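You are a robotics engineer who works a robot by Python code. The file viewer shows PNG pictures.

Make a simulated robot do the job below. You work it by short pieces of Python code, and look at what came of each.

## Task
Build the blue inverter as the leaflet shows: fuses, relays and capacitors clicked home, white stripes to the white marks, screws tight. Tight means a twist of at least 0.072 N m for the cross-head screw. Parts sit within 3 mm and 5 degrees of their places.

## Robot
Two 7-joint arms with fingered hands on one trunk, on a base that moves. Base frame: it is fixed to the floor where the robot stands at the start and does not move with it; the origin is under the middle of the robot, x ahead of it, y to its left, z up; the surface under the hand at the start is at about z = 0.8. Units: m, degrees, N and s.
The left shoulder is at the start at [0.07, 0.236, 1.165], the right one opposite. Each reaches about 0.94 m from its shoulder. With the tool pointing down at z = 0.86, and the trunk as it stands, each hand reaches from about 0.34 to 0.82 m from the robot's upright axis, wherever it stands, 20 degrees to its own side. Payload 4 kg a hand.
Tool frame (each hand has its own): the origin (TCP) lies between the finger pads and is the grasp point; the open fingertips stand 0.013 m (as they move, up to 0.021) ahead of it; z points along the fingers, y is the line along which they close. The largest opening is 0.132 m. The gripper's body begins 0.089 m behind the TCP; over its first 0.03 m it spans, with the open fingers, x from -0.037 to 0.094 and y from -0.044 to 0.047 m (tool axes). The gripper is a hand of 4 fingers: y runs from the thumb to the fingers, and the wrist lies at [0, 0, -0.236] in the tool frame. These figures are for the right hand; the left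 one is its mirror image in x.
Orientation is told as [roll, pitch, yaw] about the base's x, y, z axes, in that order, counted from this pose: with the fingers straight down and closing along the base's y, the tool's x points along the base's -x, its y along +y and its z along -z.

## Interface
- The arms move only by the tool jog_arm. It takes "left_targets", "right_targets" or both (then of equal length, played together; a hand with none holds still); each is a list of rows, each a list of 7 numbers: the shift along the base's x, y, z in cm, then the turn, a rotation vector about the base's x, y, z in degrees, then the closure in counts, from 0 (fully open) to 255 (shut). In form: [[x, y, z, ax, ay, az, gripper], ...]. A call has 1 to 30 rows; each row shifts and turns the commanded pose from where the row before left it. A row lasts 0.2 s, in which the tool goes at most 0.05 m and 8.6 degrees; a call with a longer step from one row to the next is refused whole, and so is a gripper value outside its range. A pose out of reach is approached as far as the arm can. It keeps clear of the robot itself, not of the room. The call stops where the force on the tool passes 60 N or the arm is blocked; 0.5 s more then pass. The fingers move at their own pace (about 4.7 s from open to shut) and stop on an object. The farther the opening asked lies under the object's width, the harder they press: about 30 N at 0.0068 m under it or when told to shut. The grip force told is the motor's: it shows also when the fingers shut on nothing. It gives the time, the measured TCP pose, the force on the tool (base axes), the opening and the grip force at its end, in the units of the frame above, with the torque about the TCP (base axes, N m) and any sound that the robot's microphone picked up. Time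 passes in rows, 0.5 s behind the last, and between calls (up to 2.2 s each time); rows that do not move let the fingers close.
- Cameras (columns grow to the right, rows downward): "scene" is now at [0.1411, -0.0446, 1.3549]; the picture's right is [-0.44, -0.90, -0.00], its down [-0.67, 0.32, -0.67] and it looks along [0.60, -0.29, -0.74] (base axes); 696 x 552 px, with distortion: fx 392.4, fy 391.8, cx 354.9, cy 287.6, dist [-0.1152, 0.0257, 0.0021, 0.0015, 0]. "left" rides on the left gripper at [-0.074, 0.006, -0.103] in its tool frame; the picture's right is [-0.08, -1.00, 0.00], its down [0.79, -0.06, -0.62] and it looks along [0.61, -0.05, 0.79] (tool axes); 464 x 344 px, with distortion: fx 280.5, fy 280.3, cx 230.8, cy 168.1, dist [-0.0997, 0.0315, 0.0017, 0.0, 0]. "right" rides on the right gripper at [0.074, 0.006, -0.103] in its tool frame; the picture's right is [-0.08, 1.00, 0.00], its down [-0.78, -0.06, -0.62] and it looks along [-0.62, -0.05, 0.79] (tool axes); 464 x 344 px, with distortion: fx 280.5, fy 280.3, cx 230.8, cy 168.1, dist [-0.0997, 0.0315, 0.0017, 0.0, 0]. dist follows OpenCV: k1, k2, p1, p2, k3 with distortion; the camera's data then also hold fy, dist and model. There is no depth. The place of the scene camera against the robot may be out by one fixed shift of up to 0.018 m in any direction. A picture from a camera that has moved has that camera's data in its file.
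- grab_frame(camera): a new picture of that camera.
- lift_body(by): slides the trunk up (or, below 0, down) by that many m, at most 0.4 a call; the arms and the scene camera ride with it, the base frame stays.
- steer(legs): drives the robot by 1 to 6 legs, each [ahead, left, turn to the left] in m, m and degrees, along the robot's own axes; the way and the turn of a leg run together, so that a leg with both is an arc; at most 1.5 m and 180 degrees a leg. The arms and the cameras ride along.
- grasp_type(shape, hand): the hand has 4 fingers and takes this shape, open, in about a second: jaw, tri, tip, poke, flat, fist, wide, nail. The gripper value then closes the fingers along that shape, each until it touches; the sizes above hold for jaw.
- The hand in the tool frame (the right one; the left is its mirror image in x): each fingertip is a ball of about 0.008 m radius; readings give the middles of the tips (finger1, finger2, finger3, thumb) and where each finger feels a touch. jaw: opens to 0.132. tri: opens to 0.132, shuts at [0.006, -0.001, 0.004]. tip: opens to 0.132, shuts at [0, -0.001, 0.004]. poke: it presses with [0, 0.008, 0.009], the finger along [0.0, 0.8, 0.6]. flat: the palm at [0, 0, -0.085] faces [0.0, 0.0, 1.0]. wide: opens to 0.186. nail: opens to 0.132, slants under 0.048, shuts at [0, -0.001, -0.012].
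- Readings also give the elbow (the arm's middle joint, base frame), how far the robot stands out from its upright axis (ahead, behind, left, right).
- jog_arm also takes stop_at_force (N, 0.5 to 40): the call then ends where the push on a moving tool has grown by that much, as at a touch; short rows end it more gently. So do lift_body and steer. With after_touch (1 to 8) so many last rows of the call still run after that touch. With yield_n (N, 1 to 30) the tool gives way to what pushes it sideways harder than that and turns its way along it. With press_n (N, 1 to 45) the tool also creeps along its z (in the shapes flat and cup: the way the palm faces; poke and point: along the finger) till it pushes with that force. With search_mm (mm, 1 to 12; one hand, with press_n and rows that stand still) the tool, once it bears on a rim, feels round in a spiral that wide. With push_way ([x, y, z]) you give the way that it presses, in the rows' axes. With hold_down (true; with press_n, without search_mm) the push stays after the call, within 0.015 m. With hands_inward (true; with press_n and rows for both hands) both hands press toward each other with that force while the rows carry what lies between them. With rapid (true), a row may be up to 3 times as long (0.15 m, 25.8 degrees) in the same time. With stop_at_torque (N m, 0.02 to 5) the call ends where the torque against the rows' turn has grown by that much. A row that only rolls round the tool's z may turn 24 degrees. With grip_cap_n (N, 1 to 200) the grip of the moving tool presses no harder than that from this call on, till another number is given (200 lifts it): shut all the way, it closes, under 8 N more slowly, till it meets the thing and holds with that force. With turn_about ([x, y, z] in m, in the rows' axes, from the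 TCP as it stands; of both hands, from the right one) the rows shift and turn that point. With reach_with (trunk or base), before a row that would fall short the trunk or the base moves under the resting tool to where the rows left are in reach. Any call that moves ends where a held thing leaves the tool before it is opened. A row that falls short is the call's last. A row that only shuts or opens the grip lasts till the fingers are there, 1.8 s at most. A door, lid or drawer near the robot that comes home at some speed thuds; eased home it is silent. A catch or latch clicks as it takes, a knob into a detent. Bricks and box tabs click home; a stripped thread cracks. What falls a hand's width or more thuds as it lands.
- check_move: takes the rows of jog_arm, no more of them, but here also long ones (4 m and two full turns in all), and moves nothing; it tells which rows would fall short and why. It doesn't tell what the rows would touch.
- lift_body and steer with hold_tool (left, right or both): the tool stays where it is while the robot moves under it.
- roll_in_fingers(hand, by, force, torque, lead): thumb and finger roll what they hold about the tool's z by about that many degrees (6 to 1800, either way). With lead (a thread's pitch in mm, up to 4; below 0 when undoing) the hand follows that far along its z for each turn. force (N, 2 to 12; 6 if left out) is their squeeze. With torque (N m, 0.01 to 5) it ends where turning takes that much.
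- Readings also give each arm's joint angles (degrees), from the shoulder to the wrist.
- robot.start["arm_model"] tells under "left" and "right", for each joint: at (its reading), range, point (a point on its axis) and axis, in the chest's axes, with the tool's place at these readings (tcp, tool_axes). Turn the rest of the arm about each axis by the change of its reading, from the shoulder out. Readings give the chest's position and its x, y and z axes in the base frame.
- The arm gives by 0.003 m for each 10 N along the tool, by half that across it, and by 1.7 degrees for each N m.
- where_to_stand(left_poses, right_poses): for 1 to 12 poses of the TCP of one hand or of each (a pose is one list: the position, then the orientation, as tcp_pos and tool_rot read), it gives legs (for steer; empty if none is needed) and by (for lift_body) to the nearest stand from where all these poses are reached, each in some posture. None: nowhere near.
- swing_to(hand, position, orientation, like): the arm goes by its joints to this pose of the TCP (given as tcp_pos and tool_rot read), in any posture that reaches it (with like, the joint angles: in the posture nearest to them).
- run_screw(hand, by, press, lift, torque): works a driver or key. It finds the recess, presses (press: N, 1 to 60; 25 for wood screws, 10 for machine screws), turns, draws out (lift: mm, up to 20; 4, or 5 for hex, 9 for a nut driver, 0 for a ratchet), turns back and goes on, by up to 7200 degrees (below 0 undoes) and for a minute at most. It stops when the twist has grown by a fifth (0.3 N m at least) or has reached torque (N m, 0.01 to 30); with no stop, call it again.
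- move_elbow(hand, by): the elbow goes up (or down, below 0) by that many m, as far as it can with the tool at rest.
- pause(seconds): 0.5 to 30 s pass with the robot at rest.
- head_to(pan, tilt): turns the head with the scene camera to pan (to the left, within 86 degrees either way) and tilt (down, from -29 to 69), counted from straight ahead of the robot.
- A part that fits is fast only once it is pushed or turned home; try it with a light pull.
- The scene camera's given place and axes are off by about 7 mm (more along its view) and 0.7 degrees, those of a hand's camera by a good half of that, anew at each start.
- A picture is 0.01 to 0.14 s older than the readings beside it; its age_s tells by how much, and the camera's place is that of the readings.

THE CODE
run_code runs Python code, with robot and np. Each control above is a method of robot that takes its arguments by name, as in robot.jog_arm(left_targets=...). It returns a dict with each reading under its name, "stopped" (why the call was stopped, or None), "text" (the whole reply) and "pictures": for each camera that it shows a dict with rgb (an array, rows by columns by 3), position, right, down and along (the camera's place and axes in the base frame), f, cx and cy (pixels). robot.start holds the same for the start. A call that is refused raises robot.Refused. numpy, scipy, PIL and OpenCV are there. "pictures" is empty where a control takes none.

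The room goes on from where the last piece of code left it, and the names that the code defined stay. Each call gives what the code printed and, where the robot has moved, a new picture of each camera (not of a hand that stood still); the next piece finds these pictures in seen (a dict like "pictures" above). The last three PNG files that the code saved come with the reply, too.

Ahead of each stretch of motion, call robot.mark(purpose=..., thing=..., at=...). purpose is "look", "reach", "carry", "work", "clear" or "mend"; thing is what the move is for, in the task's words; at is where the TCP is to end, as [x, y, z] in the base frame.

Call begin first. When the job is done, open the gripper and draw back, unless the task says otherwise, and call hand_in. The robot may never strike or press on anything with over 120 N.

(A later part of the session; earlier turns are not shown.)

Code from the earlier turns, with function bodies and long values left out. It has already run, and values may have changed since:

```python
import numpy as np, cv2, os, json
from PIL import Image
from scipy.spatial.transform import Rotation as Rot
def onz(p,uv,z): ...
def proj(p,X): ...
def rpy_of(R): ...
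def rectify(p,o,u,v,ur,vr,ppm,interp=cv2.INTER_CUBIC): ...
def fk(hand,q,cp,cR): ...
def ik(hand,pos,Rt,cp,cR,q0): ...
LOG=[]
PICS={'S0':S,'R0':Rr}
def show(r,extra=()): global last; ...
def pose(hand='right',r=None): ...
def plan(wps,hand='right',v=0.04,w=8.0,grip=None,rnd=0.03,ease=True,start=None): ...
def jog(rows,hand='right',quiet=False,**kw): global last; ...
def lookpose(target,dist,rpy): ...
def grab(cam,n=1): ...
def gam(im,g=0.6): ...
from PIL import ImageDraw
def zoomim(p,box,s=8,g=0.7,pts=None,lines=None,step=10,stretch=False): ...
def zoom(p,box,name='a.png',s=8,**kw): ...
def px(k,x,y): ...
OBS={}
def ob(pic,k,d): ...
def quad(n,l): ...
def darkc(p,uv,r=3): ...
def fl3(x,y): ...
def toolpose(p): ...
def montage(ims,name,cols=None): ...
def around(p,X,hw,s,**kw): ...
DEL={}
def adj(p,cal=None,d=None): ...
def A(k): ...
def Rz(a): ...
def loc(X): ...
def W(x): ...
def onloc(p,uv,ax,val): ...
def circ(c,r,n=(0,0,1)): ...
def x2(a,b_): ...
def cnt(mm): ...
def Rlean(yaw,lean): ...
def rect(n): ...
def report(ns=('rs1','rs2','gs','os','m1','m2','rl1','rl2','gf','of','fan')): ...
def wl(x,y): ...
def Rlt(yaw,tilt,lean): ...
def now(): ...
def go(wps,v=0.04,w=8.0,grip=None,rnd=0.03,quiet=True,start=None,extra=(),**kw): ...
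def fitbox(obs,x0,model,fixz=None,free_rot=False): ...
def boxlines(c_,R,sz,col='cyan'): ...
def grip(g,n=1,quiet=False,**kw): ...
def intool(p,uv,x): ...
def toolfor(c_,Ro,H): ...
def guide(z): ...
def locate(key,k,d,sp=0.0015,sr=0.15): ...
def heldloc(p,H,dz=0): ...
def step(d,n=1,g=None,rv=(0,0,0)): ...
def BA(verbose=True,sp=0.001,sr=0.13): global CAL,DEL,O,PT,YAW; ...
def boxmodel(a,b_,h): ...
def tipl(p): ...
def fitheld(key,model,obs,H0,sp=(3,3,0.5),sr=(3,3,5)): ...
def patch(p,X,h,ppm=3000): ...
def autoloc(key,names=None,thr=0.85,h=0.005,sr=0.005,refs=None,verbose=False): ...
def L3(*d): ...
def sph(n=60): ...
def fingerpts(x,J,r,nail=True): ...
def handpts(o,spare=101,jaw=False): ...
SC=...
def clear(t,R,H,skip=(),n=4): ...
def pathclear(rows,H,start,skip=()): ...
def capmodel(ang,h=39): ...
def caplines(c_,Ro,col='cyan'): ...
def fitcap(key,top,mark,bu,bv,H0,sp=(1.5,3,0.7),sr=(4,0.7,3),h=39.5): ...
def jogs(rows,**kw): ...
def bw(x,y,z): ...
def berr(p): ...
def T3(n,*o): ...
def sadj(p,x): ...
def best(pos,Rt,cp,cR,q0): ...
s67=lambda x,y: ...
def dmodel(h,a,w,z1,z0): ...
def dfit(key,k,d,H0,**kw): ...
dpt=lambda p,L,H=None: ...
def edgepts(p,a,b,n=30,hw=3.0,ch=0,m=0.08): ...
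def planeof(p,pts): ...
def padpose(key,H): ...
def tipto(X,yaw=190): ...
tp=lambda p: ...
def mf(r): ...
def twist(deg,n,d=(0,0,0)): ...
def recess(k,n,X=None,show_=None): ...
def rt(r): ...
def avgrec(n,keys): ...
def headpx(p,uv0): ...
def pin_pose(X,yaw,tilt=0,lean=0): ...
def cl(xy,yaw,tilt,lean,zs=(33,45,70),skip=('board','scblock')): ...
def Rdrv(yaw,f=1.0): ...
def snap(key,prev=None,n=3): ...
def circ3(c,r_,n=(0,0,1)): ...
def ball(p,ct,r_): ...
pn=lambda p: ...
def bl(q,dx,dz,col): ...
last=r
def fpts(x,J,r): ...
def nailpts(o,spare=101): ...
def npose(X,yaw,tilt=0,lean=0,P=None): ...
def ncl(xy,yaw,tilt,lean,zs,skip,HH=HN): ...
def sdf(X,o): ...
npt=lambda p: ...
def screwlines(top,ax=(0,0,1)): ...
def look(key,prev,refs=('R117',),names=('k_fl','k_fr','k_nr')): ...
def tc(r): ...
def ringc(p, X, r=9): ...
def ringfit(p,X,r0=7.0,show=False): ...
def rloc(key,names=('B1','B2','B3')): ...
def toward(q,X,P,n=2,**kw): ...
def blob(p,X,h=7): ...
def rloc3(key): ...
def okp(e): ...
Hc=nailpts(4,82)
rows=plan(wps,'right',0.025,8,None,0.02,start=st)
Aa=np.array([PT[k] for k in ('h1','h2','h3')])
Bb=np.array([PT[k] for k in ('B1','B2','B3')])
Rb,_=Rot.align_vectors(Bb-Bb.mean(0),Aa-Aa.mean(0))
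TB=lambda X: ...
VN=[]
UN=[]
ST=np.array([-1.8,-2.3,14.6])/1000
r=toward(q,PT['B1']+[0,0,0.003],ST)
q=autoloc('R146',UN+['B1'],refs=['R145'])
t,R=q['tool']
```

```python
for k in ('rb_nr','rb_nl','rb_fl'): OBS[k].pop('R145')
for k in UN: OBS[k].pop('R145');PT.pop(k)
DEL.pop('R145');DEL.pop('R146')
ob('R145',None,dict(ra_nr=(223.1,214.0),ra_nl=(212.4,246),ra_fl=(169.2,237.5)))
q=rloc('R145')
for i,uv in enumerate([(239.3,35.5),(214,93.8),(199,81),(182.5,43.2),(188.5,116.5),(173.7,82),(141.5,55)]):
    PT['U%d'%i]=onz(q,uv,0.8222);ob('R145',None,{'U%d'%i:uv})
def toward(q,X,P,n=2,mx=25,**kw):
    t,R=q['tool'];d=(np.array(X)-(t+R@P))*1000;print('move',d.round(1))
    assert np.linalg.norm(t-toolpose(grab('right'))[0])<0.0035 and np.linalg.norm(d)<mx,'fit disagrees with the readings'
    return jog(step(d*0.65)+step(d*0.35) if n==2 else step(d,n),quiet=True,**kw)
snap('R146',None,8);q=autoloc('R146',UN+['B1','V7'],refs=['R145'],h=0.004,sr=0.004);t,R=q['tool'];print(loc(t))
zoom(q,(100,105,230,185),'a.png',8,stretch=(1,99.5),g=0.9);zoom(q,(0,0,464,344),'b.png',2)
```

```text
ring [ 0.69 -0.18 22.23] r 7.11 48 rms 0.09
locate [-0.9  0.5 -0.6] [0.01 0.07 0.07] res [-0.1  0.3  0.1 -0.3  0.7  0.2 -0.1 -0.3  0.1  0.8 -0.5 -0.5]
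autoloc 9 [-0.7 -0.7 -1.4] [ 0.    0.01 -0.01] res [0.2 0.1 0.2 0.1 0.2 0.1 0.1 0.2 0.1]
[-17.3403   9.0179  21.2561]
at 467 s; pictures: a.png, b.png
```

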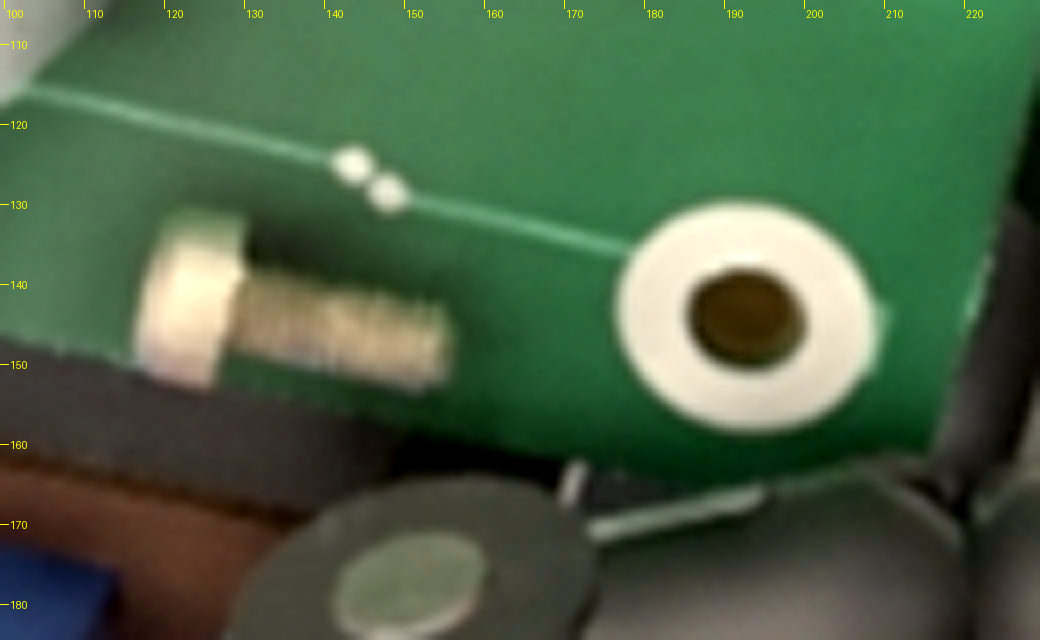

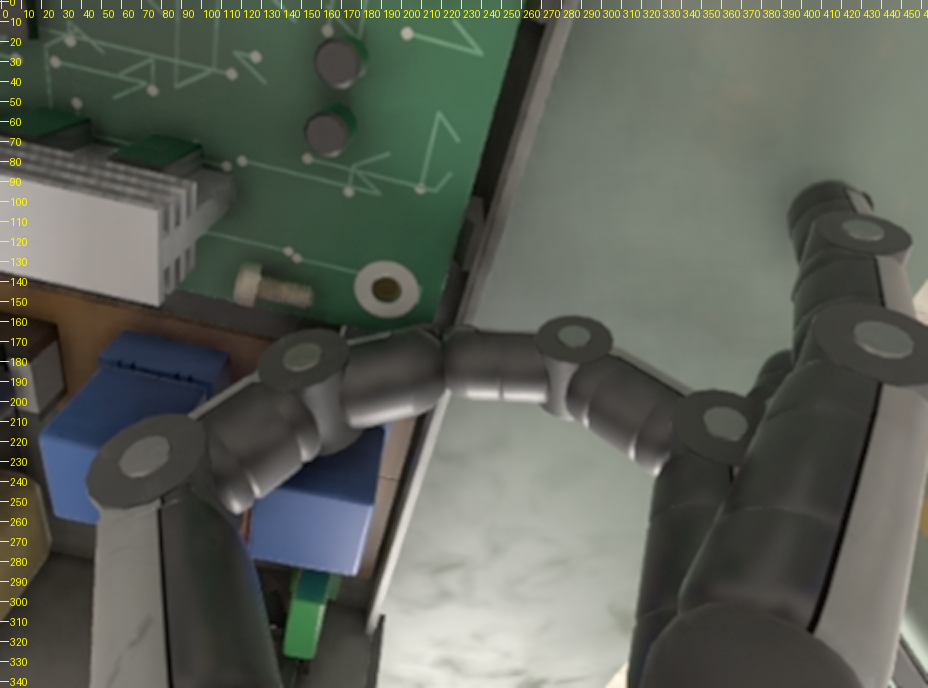

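```python
SH=onz(q,(123.6,141.7),0.8269);STp=onz(q,(154.8,147.7),0.8246);print(loc(SH),loc(STp),np.linalg.norm(SH-STp)*1000)
for uv in [(100,146.7),(148,158.3),(216,160),(226,120)]: print(loc(onz(q,uv,0.8222)).round(1))
print({k:SC[k] for k in ['relA','relB','capA','capB','tabL1','tabN1','board','rimn','gfuse','ofuse','guide','floor']})
print(last['text'])
```

```text
[28.9733  4.0334 26.9   ] [15.8324  4.8022 24.6   ] 13.36283463855944
[40.9 12.3 22.2]
[18.6 12.6 22.2]
[-11.9   5.2  22.2]
[-11.4 -15.   22.2]
{'relA': ((-8, 36, 0), (18.2, 62.3, 51)), 'relB': ((37.2, 36, 0), (63.4, 62.3, 51)), 'capA': ((135.7, 49.2), 10.6, 64), 'capB': ((95.7, 49.2), 10.6, 64), 'tabL1': ((np.float64(9.104497830252136), np.float64(12.319017435865499), 0), (np.float64(23.104497830252136), np.float64(16.319017435865497), 27)), 'tabN1': ((np.float64(-17.311795301119602), np.float64(-23.153597820316566), 0), (np.float64(-13.3117953011196), np.float64(-9.153597820316566), 27)), 'board': ((-12, -93.5, 18), (148, 13, 22.3)), 'rimn': ((-22, -102, 0), (-18, 146, 21)), 'gfuse': ((-2.2, 83.5, 0), (6.6, 113.5, 45.5)), 'ofuse': ((31.8, 83.5, 0), (40.8, 113.5, 46)), 'guide': ((-1.5, 124, 0), (58.5, 145, 36)), 'floor': ((-22, -102, 0), (160, 146, 12))}
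time: 466.7
left_tcp_pos: [0.3873, 0.3246, 1.2749]
left_tool_rot: [0.1, 0.1, 48.3]
left_force: [-0.1, -0.5, 0.1]
left_ft_torque: [0.01, -0.05, 0.0]
left_opening: 0.1318
left_grip_force: 0.0
left_shape: jaw
left_fingertips: [[-0.0228, 0.0741, 0.0055], [0.0004, 0.0743, 0.006], [0.0223, 0.0736, 0.0055], [0.0002, -0.0757, 0.0041]]
left_joint angles: [138.4, -1.9, -107.8, 78.2, -83.7, 51.1, -105.0]
left_elbow: [0.09, 0.3546, 1.5574]
right_tcp_pos: [0.5237, -0.2858, 0.8222]
right_tool_rot: [0.2, 6.0, 118.0]
right_force: [0.9, 0.1, 3.1]
right_ft_torque: [0.04, -0.03, 0.0]
right_opening: 0.0001
right_grip_force: 4.6
right_shape: nail
right_fingertips: [[0.0225, 0.0831, 0.0012], [-0.0001, 0.0042, -0.0115], [-0.0233, 0.0868, -0.0005], [0.0002, -0.0111, -0.0139]]
right_touch: [-, -, -, [0.0011, -0.0149, -0.0114]]
right_joint angles: [20.8, 112.0, -90.9, 122.9, -23.0, -16.0, -65.6]
right_elbow: [0.4735, -0.3553, 1.4004]
right joints allow a turn about the tool's z of: [240.0, -110.0]
trunk travel left (down, up): [-0.785, 0.155]
robot x, y, heading: [0.0262, 0.0012, 48.5]
stands out: [0.583, 0.288, 0.295, 0.641]
chest position: [0.0326, -0.0022, 1.3055]
chest axes: [[0.665, 0.7469, -0.0019], [-0.7468, 0.665, 0.0021], [0.0029, 0.0, 1.0]]
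head pan, tilt: [-60.9, 43.9]
stopped in row 2 (right hand): the held thing left the tool; the commanded pose is now the measured one
at 467 s; pictures: none, as the robot has not moved
```

```python
for r_ in LOG:
    if 372<r_['time']<426:
        tt=[None if x is None else np.round(np.array(x)*1000,1).tolist() for x in (r_.get('right_touch') or [])]
        ft=np.round(np.array(r_['right_fingertips'])*1000,1)
        print(r_['time'],r_['right_shape'],loc(r_['right_tcp_pos']).round(1),'op',r_['right_opening'],'g',r_['right_grip_force'],'Fz',r_['right_force'][2],ft[1,1:],ft[3,1:],[x for x in tt if x],(r_['stopped'] or '')[:70])
zoom(A('R140'),(170,145,280,210),'a.png',10,stretch=(1,97),g=0.8);zoom(A('R133'),(170,145,280,210),'b.png',10,stretch=(1,97),g=0.8);zoom(A('R135'),(170,145,280,210),'c.png',10,stretch=(1,97),g=0.8)
```

```text
375.3 jaw [200.  411.3 225.6] op 0.0344 g 30.7 Fz -3.9 [26.   6.5] [-28.2   2.8] [[19.2, 20.0, 5.2], [-0.3, 19.8, 4.7], [-18.5, 18.2, 4.2], [0.0, -20.9, 3.1]] 
376.6 jaw [203.7 409.2 206.5] op 0.0344 g 30.0 Fz -3.8 [26.   6.5] [-28.2   2.8] [[19.4, 19.8, 4.5], [-0.2, 20.6, 5.0], [-19.6, 17.8, 5.5], [0.2, -20.9, 2.6]] 
380.6 jaw [202.  410.9 151.5] op 0.0345 g 30.3 Fz -1.9 [26.   6.5] [-28.2   2.8] [[19.0, 19.6, 4.4], [0.2, 20.0, 4.5], [-18.6, 17.1, 5.2], [0.5, -21.7, 3.1]] stopped in row 17 (right hand): the force on the tool changed by as mu
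382.1 jaw [202.4 411.2 151.1] op 0.0676 g 0.0 Fz -0.5 [41.3  5.8] [-44.2   3.9] [] 
383.8 jaw [203.1 411.9 266.5] op 0.0678 g 0.0 Fz -0.1 [41.3  5.8] [-44.2   3.9] [] 
390.2 tip [198.7 -87.5  39.9] op 0.0184 g 0.1 Fz 0.2 [16.8  5.1] [-17.9   2.8] [] 
391.7 tip [199.2 -85.   25.7] op 0.0185 g 0.0 Fz 1.7 [16.8  5.1] [-17.9   2.8] [[-1.7, -20.5, 13.3]] stopped in row 5 (right hand): the force on the tool changed by as muc
393.2 tip [199.3 -86.4  28.1] op 0.0037 g 4.5 Fz 3.4 [7.1 4.6] [-11.6   2.8] [[2.0, 1.6, 7.5], [1.5, -6.3, 8.6]] 
395.2 tip [199.6 -85.9  27.6] op 0.0132 g 0.1 Fz 3.2 [15.   4.2] [-16.4   3.9] [[-2.6, -19.3, 15.0]] 
396.1 tip [202.6 -85.3  27.6] op 0.0132 g 0.1 Fz 1.4 [15.   4.2] [-16.4   3.9] [[-1.8, -17.7, 15.8]] 
397.4 tip [201.4 -85.6  28.3] op 0.0039 g 5.0 Fz 4.1 [6.  3.9] [-9.8  2.3] [[-0.6, 3.1, 8.1], [0.1, -4.1, 6.6]] 
399.8 tip [201.5 -85.6  28.5] op 0.0171 g 0.1 Fz 0.7 [14.6  5.2] [-18.6   2.9] [] 
400.8 tip [200.9 -84.6  66.9] op 0.0169 g 0.2 Fz 0.8 [14.6  5.2] [-18.6   2.9] [] 
405.3 nail [201.1 -84.8  66.7] op 0.0207 g 0.0 Fz -0.4 [ 18.5 -10.8] [-20.3 -13.3] [] 
407.7 nail [201.5 -85.5  18.5] op 0.0168 g 0.1 Fz -0.3 [ 15.9 -11.2] [-19.6 -12.4] [] 
410.3 nail [199.7 -85.1   9.4] op 0.017 g 0.0 Fz 0.9 [ 15.9 -11.2] [-17.6 -13. ] [[2.1, -15.6, -2.9]] stopped in row 10 (right hand): the force on the tool changed by as mu
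411.7 nail [199.7 -83.4   7.7] op 0.0052 g 5.0 Fz 1.8 [  9.3 -11.7] [-11.7 -12.3] [[1.5, 3.8, -11.3], [1.1, -4.4, -10.6]] 
412.6 nail [200.4 -84.9  16.3] op 0.004 g 2.8 Fz 0.0 [  8.2 -11. ] [-11.7 -12.3] [[3.2, 2.8, -7.2], [2.0, -6.1, -7.8]] 
413.5 nail [202.  -86.2  12.8] op 0.0045 g 3.4 Fz 2.1 [  8.9 -10.2] [-11.7 -12.3] [[1.9, 2.6, -5.5], [1.7, -5.6, -5.2]] 
415.2 nail [201.3 -85.3  12.2] op 0.0148 g 0.1 Fz 0.3 [15.9 -9.6] [-18.  -11.3] [] 
416.3 nail [201.5 -84.7   8.8] op 0.0155 g 0.1 Fz 2.1 [ 16.1 -10.4] [-17.2 -11.8] [[3.2, 13.3, -3.5], [2.5, -13.8, -2.6]] 
417.8 nail [199.3 -84.8   9.3] op 0.0054 g 3.3 Fz 0.4 [  9. -12.] [-12.4 -13.8] [[1.9, 2.3, -9.9], [2.2, -4.8, -10.4]] 
419.6 nail [199.1 -84.8  11.2] op 0.0038 g 3.2 Fz 0.1 [  9.2 -10.7] [-12.  -13.6] [[3.1, 3.0, -5.7], [2.2, -6.1, -7.3]] 
421.1 nail [200.5 -84.9  12.2] op 0.0138 g 0.1 Fz -0.5 [ 14.2 -10.8] [-17.7 -14.1] [] 
421.9 nail [203.1 -83.2  13.8] op 0.014 g 0.1 Fz -0.2 [ 14.2 -10.8] [-17.7 -14.1] [] 
423.4 nail [203.  -83.7  14. ] op 0.003 g 5.2 Fz 0.3 [  8.8 -11.5] [-11.9 -13.6] [[0.0, 2.4, -4.0], [1.0, -6.1, -4.0]] 
425.0 nail [201.9 -85.8  22.7] op 0.0026 g 4.7 Fz -0.4 [  8.  -11.6] [-12.1 -12. ] [[-0.4, 3.5, -4.8], [-0.8, -5.9, -4.0]]
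at 467 s; pictures: a.png, b.png, c.png
```

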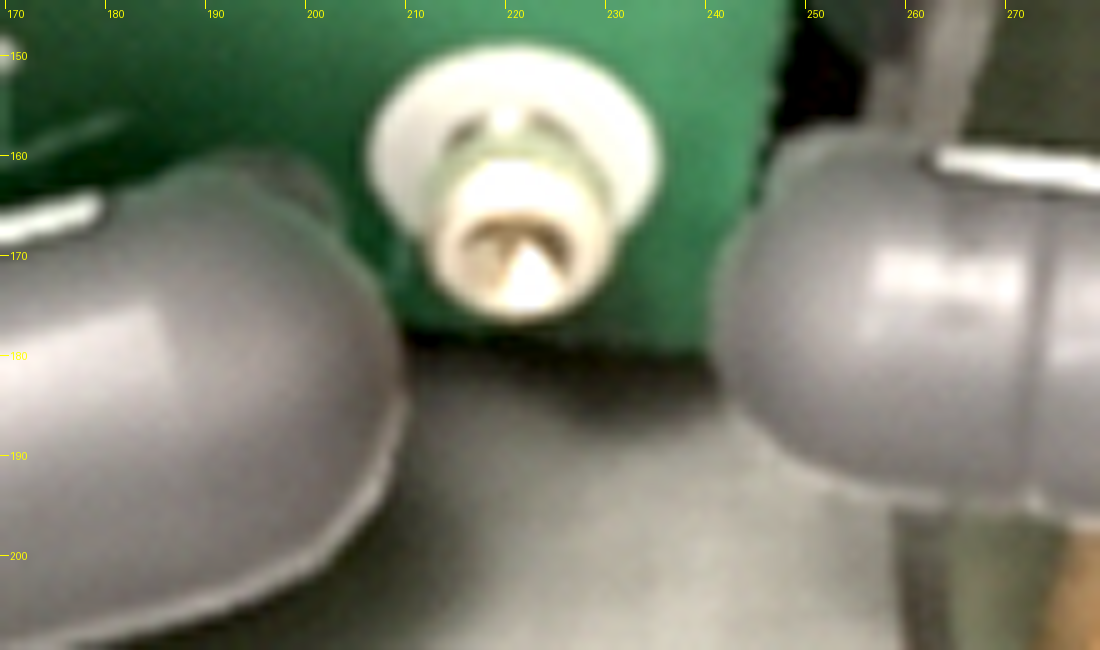

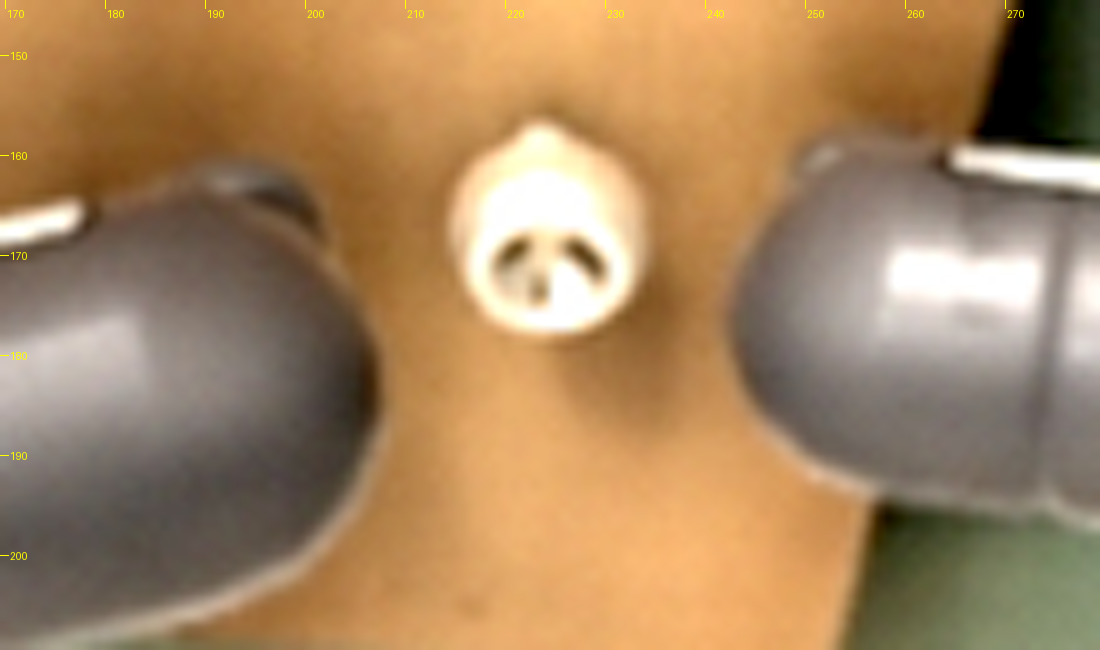

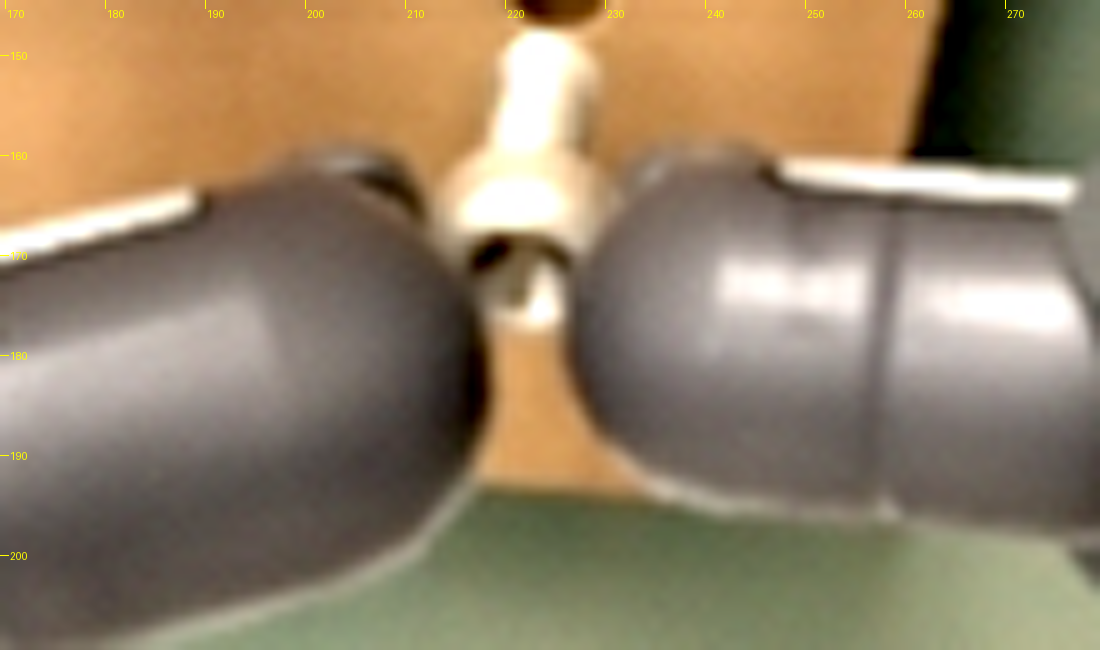

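```python
q=A('R146');p5=A('R145')
zoom(p5,(190,40,300,200),'a.png',6,stretch=(1,90),g=0.7);zoom(q,(180,20,290,180),'b.png',6,stretch=(1,90),g=0.7)
AP=np.array([2.0,5.6])
Ho=nailpts(9,101);Hc=nailpts(3,90);PN=np.array([-0.8,-1.3,0.5])/1000
SKB=(('f2','board'),('th','board'))
for ang in (-3.5,-20,-35,-50,-65,-80,-95):
    hc=AP+27*np.array([np.cos(np.radians(ang)),np.sin(np.radians(ang))]);out=[]
    for ln in (0,15,25,35):
        res=[]
        for dp in (-12,0,12):
            for tl in (-14,-7,0,7,14):
                res.append((min(clear(*npose(W((*hc,27)),180+ang+dp,tl,ln,PN),H,SKB,1)[0] for H in (Ho,Hc)),dp,tl))
        out.append((ln,max(res)))
    print(ang,hc.round(1));[print('    ',o) for o in out]
```

```text
-3.5 [28.9  4. ]
     (0, ((-5.8, 'th', 'relB'), 0, 14))
     (15, ((-8.0, 'f1', 'hsr'), -12, 0))
     (25, ((-8.3, 'f1', 'hsr'), 12, 14))
     (35, ((-8.3, 'f1', 'hsr'), 12, -7))
-20 [27.4 -3.6]
     (0, ((-3.7, 'f2', 'bcaps'), -12, 0))
     (15, ((-3.4, 'th', 'relB'), -12, 7))
     (25, ((-3.2, 'f1', 'rpanel_in'), -12, 14))
     (35, ((-3.2, 'f1', 'rpanel_in'), -12, 14))
-35 [24.1 -9.9]
     (0, ((-3.6, 'f2', 'bcaps'), -12, -7))
     (15, ((-3.8, 'th', 'relB'), 0, 14))
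     (25, ((-4.6, 'th', 'hsl'), 0, 14))
     (35, ((-5.3, 'f2', 'bcaps'), 12, 7))
-50 [ 19.4 -15.1]
     (0, ((-4.2, 'f2', 'bcaps'), 12, 7))
     (15, ((-4.5, 'f2', 'bcaps'), 12, 14))
     (25, ((-5.8, 'th', 'hsl'), 12, 14))
     (35, ((-6.8, 'th', 'hsl'), 12, 14))
-65 [ 13.4 -18.9]
     (0, ((-5.3, 'th', 'hsl'), 12, -14))
     (15, ((-7.7, 'th', 'hsl'), 12, 7))
     (25, ((-8.1, 'th', 'hsl'), 12, 14))
     (35, ((-8.2, 'th', 'hsl'), 12, 14))
-80 [  6.7 -21. ]
     (0, ((-6.1, 'th', 'hsl'), -12, -14))
     (15, ((-7.5, 'th', 'hsl'), 0, -14))
     (25, ((-6.6, 'th', 'hsl'), -12, -7))
     (35, ((-6.0, 'th', 'bcaps'), -12, -7))
-95 [ -0.4 -21.3]
     (0, ((-2.2, 'th', 'bcaps'), -12, -14))
     (15, ((-4.1, 'th', 'bcaps'), -12, -7))
     (25, ((-4.2, 'th', 'bcaps'), 0, -7))
     (35, ((-5.2, 'th', 'bcaps'), 12, -7))
at 467 s; pictures: a.png, b.png
```

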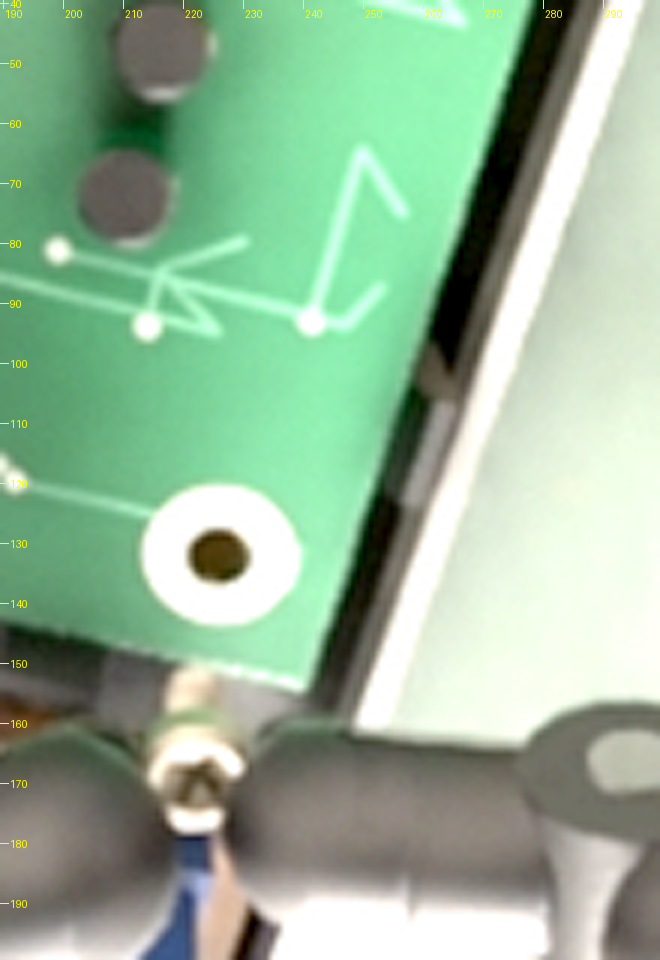

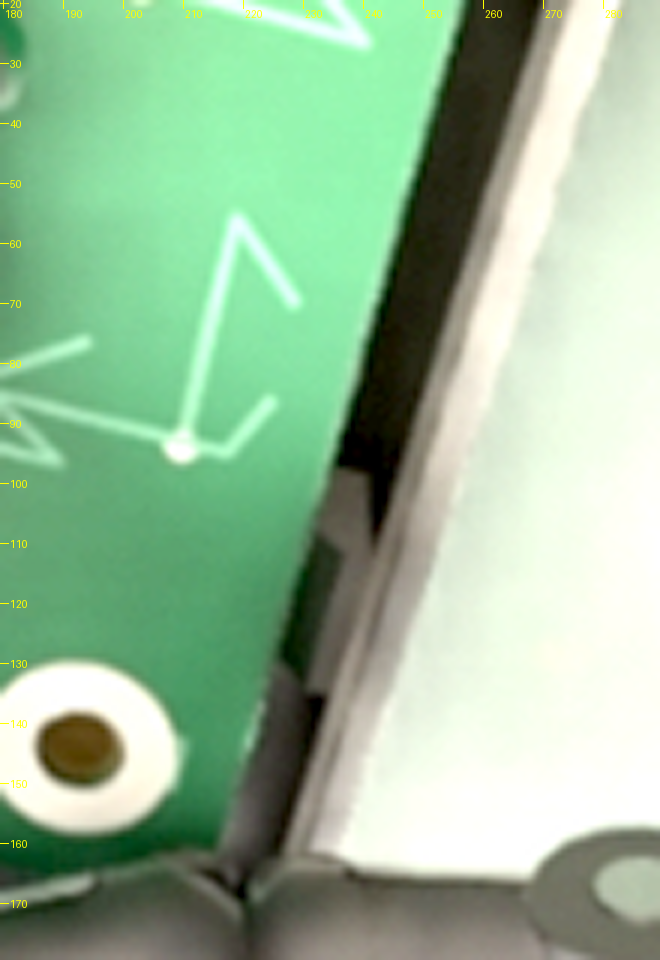

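```python
def ortho(p,x0,x1,y0,y1,z,s=8):
    xs=np.arange(x0,x1,1/s);ys=np.arange(y1,y0,-1/s);X,Y=np.meshgrid(xs,ys);P=W(np.c_[X.ravel(),Y.ravel(),np.full(X.size,z)]);uv=proj(p,P).reshape(*X.shape,2).astype('f')
    im=Image.fromarray(gam(cv2.remap(p['rgb'],uv[...,0],uv[...,1],cv2.INTER_CUBIC).astype('f'),0.7));d=ImageDraw.Draw(im)
    for x in range(int(np.ceil(x0/10))*10,int(x1),10): d.line([((x-x0)*s,0),((x-x0)*s,8)],fill='yellow');d.text(((x-x0)*s+2,8),str(x),fill='yellow')
    for y in range(int(np.ceil(y0/10))*10,int(y1),10): d.line([(0,(y1-y)*s),(8,(y1-y)*s)],fill='yellow');d.text((10,(y1-y)*s-5),str(y),fill='yellow')
    return im
for X in [(220,-38,14),(220,40,14),(220,90,14),(220,150,14)]:
    c=[]
    for k in PICS:
        if not k.startswith('R'): continue
        try: p=A(k)
        except Exception: continue
        uv=proj(p,W(X));dd=(W(X)-p['position'])
        if dd@p['along']>0.03 and 30<uv[0]<434 and 20<uv[1]<160: c.append((round(np.linalg.norm(dd),3),k))
    print(X,sorted(c)[:14])
montage([ortho(A(k),198,242,-62,-14,14.2,8) for k in ('R135','R136','R141','R125','R144','R137')],'a.png',3)
```

```text
(220, -38, 14) [(np.float64(0.109), 'R115'), (np.float64(0.11), 'R114'), (np.float64(0.11), 'R119'), (np.float64(0.111), 'R118'), (np.float64(0.112), 'R120'), (np.float64(0.113), 'R117'), (np.float64(0.113), 'R121'), (np.float64(0.115), 'R122'), (np.float64(0.115), 'R123'), (np.float64(0.117), 'R116'), (np.float64(0.119), 'R113'), (np.float64(0.121), 'R108'), (np.float64(0.121), 'R109'), (np.float64(0.121), 'R110')]
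(220, 40, 14) [(np.float64(0.147), 'R55'), (np.float64(0.147), 'R56'), (np.float64(0.172), 'R54'), (np.float64(0.183), 'R39'), (np.float64(0.183), 'R57'), (np.float64(0.188), 'R38'), (np.float64(0.19), 'R37'), (np.float64(0.202), 'R36'), (np.float64(0.203), 'R32'), (np.float64(0.215), 'R35'), (np.float64(0.237), 'R5'), (np.float64(0.289), 'R100'), (np.float64(0.29), 'R89'), (np.float64(0.291), 'R102')]
(220, 90, 14) [(np.float64(0.154), 'R55'), (np.float64(0.154), 'R56'), (np.float64(0.176), 'R47'), (np.float64(0.178), 'R54'), (np.float64(0.187), 'R50'), (np.float64(0.188), 'R57'), (np.float64(0.211), 'R38'), (np.float64(0.214), 'R37'), (np.float64(0.224), 'R36'), (np.float64(0.227), 'R26'), (np.float64(0.264), 'R5'), (np.float64(0.314), 'R100'), (np.float64(0.315), 'R89'), (np.float64(0.321), 'R80')]
(220, 150, 14) [(np.float64(0.127), 'R49'), (np.float64(0.128), 'R48'), (np.float64(0.149), 'R25'), (np.float64(0.15), 'R24'), (np.float64(0.152), 'R17'), (np.float64(0.155), 'R47'), (np.float64(0.166), 'R50'), (np.float64(0.174), 'R23'), (np.float64(0.18), 'R15'), (np.float64(0.18), 'R55'), (np.float64(0.181), 'R56'), (np.float64(0.183), 'R26'), (np.float64(0.188), 'R18'), (np.float64(0.202), 'R54')]
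at 467 s; pictures: a.png
```

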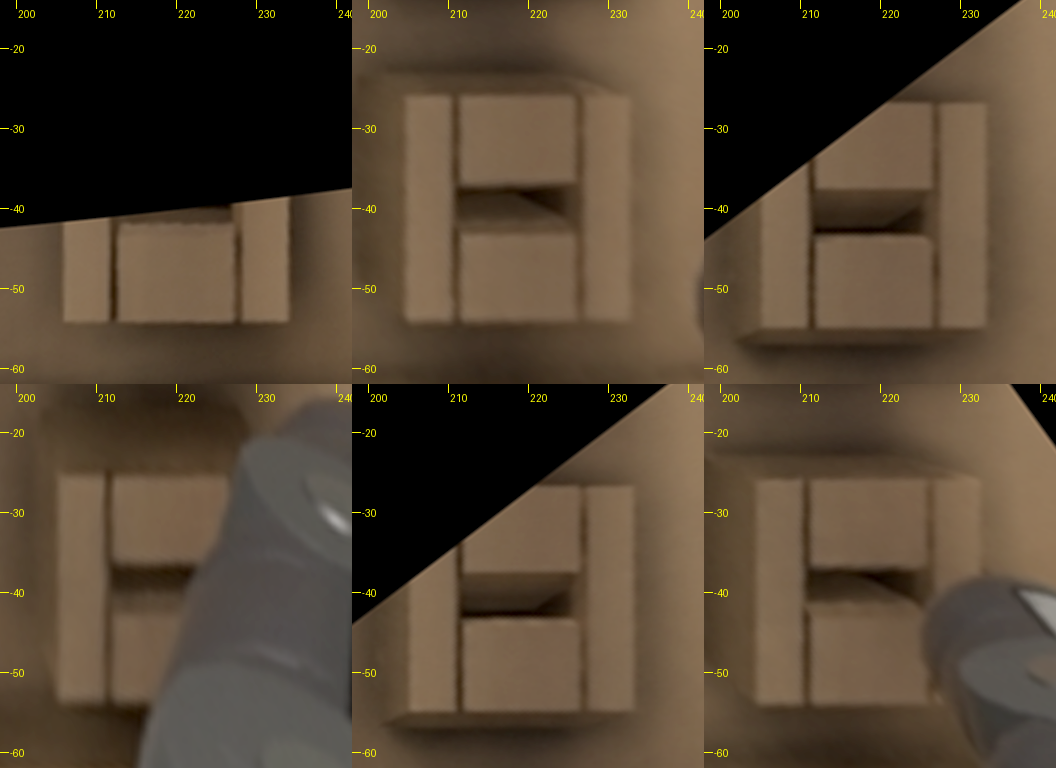

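```python
q=A('R146');st=q['tool']
SA=(STp-SH)/np.linalg.norm(STp-SH);SM=(SH-SA*0.0022+STp)/2;print(loc(SM),loc(SH-SA*0.0022))
PN=np.array([-0.8,-1.2,0.5])/1000
Ho=nailpts(17.5,102);Hc=nailpts(10,86)
for ps in (88,91,94):
  for ln in (0,-3,-6):
    print(ps,ln,[clear(*npose(SM+[0,0,0.0007],ps,-9,ln,PN),H,SKB,2) for H in (Ho,Hc)])
tg=npose(SM+L3(0,0.001,0.016),91,-9,-3,PN)
st2=(st[0]+[0,0,0.006],st[1])
rows=plan([(st2[0]+[0,0,0.018],None),tg],'right',0.015,6,cnt(17.5),0.01,start=st2);print(len(rows),pathclear(rows,Ho,st2),pathclear(rows,nailpts(17.5,84),st2))
```

```text
[23.4846  4.3545 25.9393] [31.1368  3.9068 27.2787]
88 0 [[(-2.0, 'th', 'hsl'), (2.5, 'f2', 'tabL1')], [(-1.8, 'th', 'hsl'), (2.3, 'f2', 'tabL1')]]
88 -3 [[(-1.5, 'th', 'hsl'), (2.2, 'f2', 'tabL1')], [(-1.3, 'th', 'hsl'), (2.1, 'f2', 'tabL1')]]
88 -6 [[(-1.1, 'th', 'hsl'), (1.9, 'f2', 'tabL1')], [(-1.0, 'th', 'hsl'), (1.8, 'f2', 'tabL1')]]
91 0 [[(-0.0, 'th', 'hsl'), (3.0, 'f2', 'tabN1')], [(-0.1, 'th', 'hsl'), (2.9, 'f2', 'tabL1')]]
91 -3 [[(0.4, 'th', 'hsl'), (2.8, 'f2', 'tabL1')], [(0.4, 'th', 'hsl'), (2.5, 'f2', 'tabL1')]]
91 -6 [[(0.8, 'th', 'hsl'), (2.5, 'f2', 'tabL1')], [(0.7, 'th', 'hsl'), (2.1, 'f2', 'tabL1')]]
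94 0 [[(0.9, 'f2', 'tabN1'), (1.2, 'th', 'hsl')], [(0.9, 'f2', 'tabN1'), (1.0, 'th', 'hsl')]]
94 -3 [[(1.1, 'f2', 'tabN1'), (1.9, 'th', 'hsl')], [(1.4, 'f2', 'tabN1'), (1.7, 'th', 'hsl')]]
94 -6 [[(1.5, 'f2', 'tabN1'), (2.4, 'th', 'hsl')], [(1.7, 'f2', 'tabN1'), (2.1, 'th', 'hsl')]]
7 [(1.4, 'th', 'hsl', 6), (2.1, 'th', 'relA', 0), (2.4, 'th', 'hsl', 5), (3.8, 'th', 'relA', 1)] [(1.4, 'th', 'hsl', 6), (2.1, 'th', 'relA', 0), (2.4, 'th', 'hsl', 5), (3.8, 'th', 'relA', 1)]
at 467 s; pictures: none, as the robot has not moved
```

```python
tg=npose(SM+L3(0,0.002,0.015),92,-9,-3,PN)
robot.mark(purpose='mend',thing='dropped cross-head screw on the board',at=[float(x) for x in npose(SM,92,-9,-3,PN)[0]])
rows=plan([(st2[0]+L3(0,-0.002,0.018),None),tg],'right',0.012,6,cnt(17.5),0.01,start=st2);print(len(rows),pathclear(rows,Ho,st2))
r=jog(step((0,0,2),2)+step((0,0,4),1)+rows,quiet=True);tc(r)
snap('R147',None,8);q=autoloc('R147',UN+['B1','V7'],refs=['R145'],h=0.004,sr=0.004);t,R=q['tool'];print(loc(t+R@PN))
zoom(q,(180,115,290,195),'a.png',9,stretch=(1,99.5),g=0.9,pts=[SH,STp]);zoom(q,(0,0,464,344),'b.png',2)
```

```text
7 [(2.5, 'th', 'relA', 0), (3.0, 'th', 'hsl', 6), (3.8, 'th', 'hsl', 5), (4.5, 'th', 'relA', 1)]
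t 469.1 [0.5637, -0.2843, 0.8407] [-8.8, 3.0, 99.8] F [0.2, -0.1, -0.5] open 0.0176 None
  touch [] tips [[102.2, -11.9], [17.7, -10.9], [100.6, -9.9], [-18.6, -11.2]] grip 0.0 meanF None
autoloc 9 [-0.4 -0.2 -0.8] [ 0.01  0.01 -0.01] res [0.1 0.  0.  0.1 0.1 0.1 0.1 0.  0. ]
[23.6542  5.5657 40.1716]
at 469 s; pictures: scene, right, a.png, b.png
```

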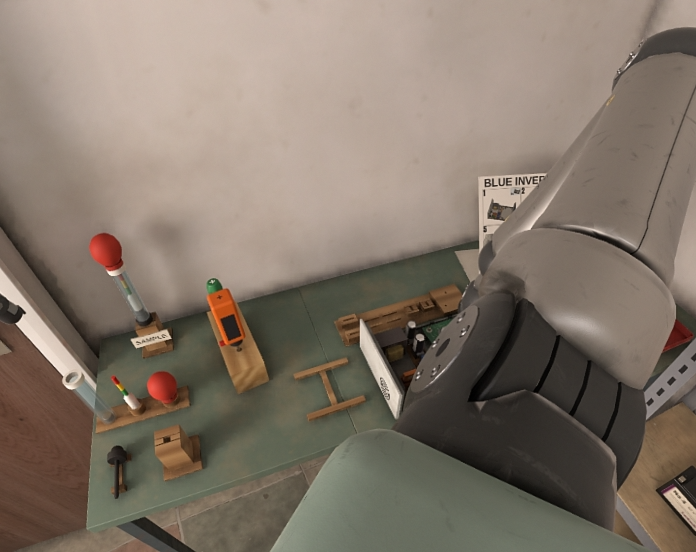

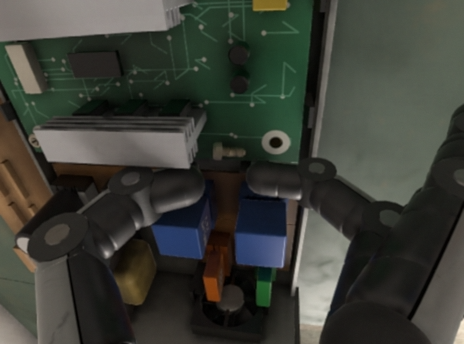

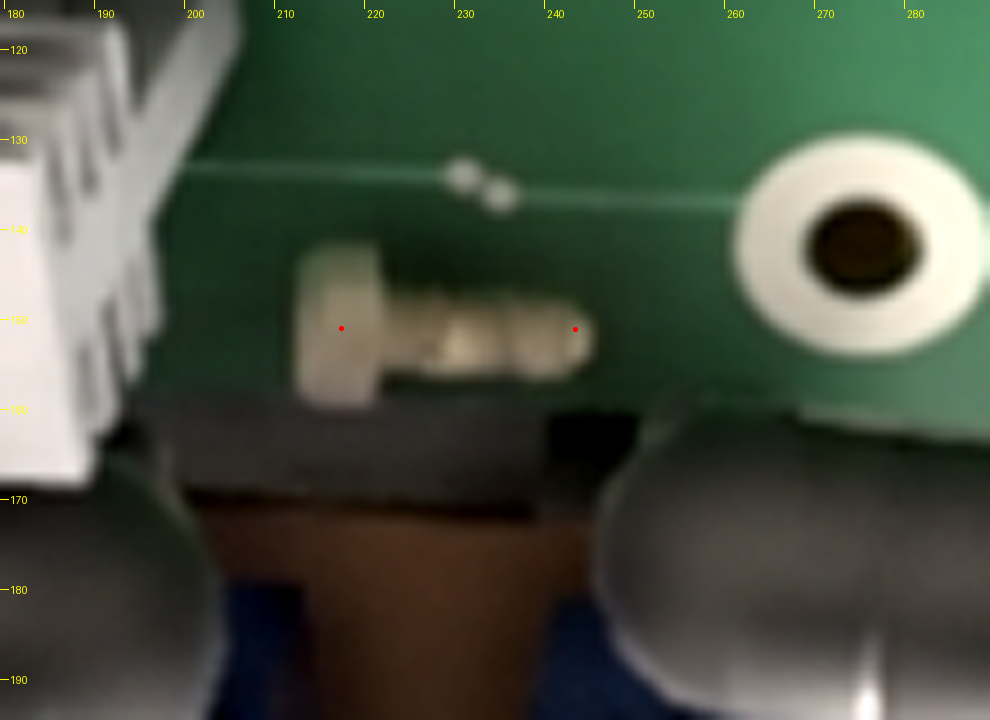

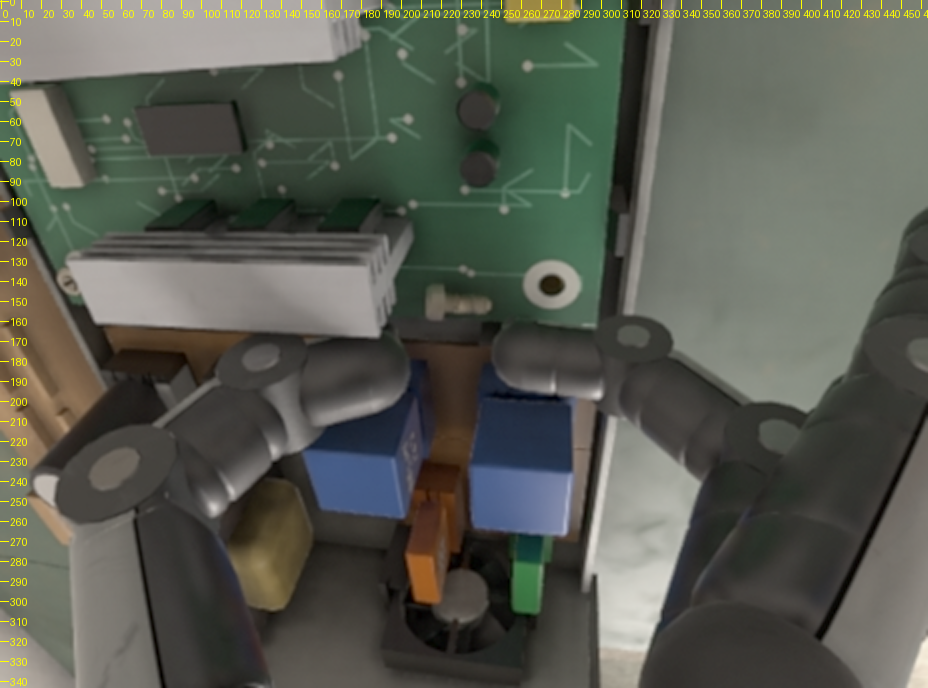

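```python
E0=onz(q,(212.5,150.6),0.8277);E1=onz(q,(221.8,151.0),0.8267);E2=onz(q,(240.8,152.0),0.82465)
print(loc(E0),loc(E1),loc(E2));SA=(E2-E0)/np.linalg.norm(E2-E0);E3=E2+SA*0.00245
def sl(E0,SA): return [(circ3(E0,4.5,SA),'cyan'),(circ3(E0+SA*.0047,4.5,SA),'cyan'),(circ3(E0+SA*.0144,2.45,SA),'yellow'),(np.array([E0,E0+SA*.0168]),'red')]
zoom(A('R146'),(110,120,170,165),'a.png',14,stretch=(1,99),g=0.7,lines=sl(E0,SA));zoom(q,(200,130,260,175),'b.png',14,stretch=(1,97),g=0.7,lines=sl(E0,SA))
print(intool(PICS['R147'],(245.6,176),-0.0008),intool(PICS['R147'],(204.5,183),-0.0008))
```

```text
[31.3093  3.3818 27.7   ] [26.7097  4.0146 26.7   ] [17.23    5.4144 24.65  ]
[-0.8  9.2 -5.6] [-0.8 -9.4 -8.7]
at 469 s; pictures: a.png, b.png
```

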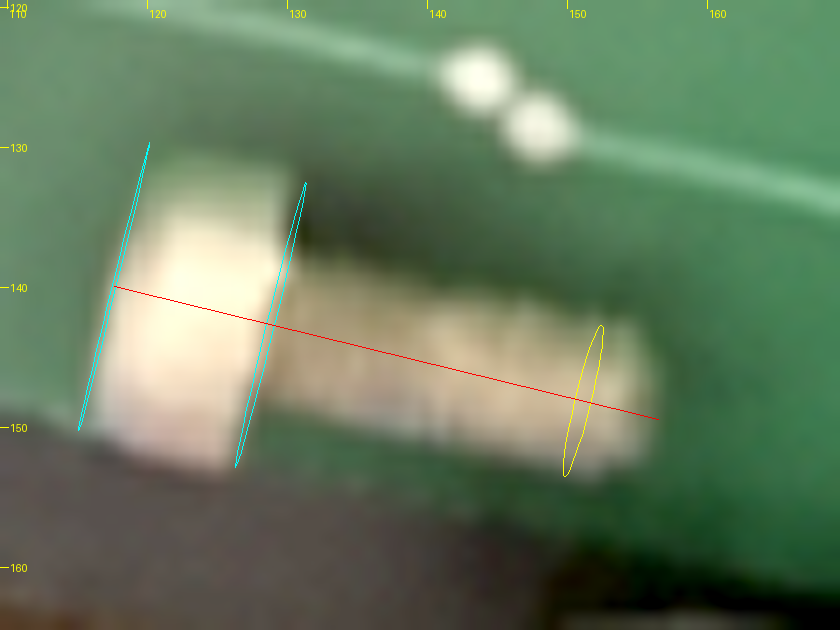

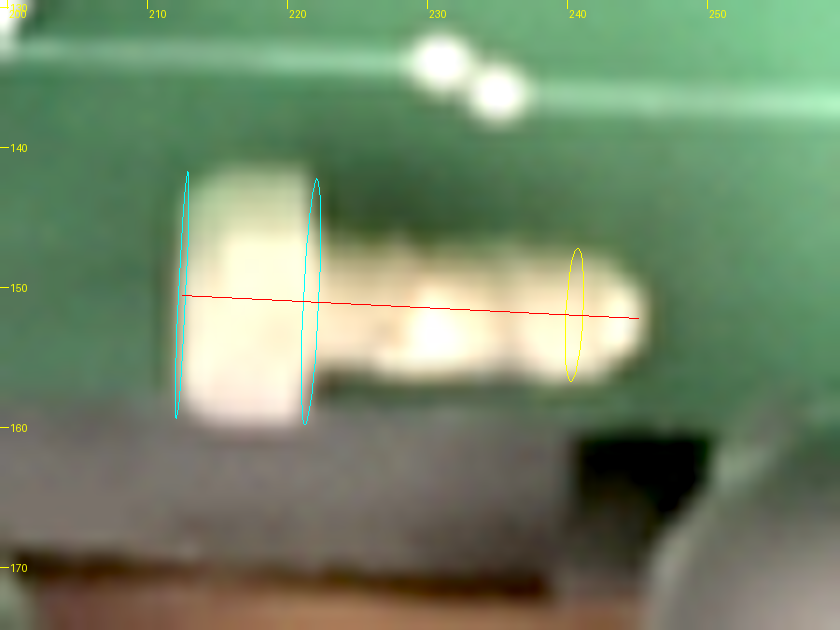

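```python
GP=W((23.1,5.3,26.0));tg=npose(GP,89.5,-9,-3,PN);st=q['tool'];print(clear(*tg,Ho,SKB,3),np.linalg.norm(tg[0]-st[0]))
rows=plan([(tg[0]+[0,0,0.001],tg[1])],'right',0.004,3,None,0.002,start=st);print(len(rows))
r=jog(rows+step((0,0,0),2),quiet=True,stop_at_force=3);tc(r)
def lookb(key,prev=None):
    snap(key,prev,6);q=autoloc(key,UN+['B1','V7'],refs=['R145'],h=0.004,sr=0.004);t,R=q['tool'];print(key,'pinch',loc(t+R@PN).round(1),'ends in tool',(R.T@(E0-t)*1000).round(1),(R.T@(E3-t)*1000).round(1));return q
q=lookb('R148')
zoom(q,(180,135,280,205),'a.png',10,stretch=(1,97),g=0.8,lines=sl(E0,SA))
```

```text
[(0.5, 'th', 'hsl'), (2.2, 'f2', 'tabL1'), (3.6, 'f2', 'rimn')] 0.014187680388456391
6
t 470.9 [0.563, -0.2842, 0.8273] [-9.3, 3.3, 97.0] F [-0.1, -0.6, 0.7] open 0.0176 None
  touch [] tips [[102.2, -11.9], [17.7, -10.9], [100.6, -9.9], [-18.6, -11.2]] grip 0.0 meanF [-0.14, 0.16, 0.0]
autoloc 8 [ 0.  -0.  -1.8] [ 0.02  0.02 -0.02] res [0.1 0.  0.1 0.1 0.2 0.1 0.1 0.1]
R148 pinch [23.1  5.3 27.3] ends in tool [ 1.  -9.4  1.6] [-1.2  7.5  2.3]
at 471 s; pictures: scene, right, a.png
```

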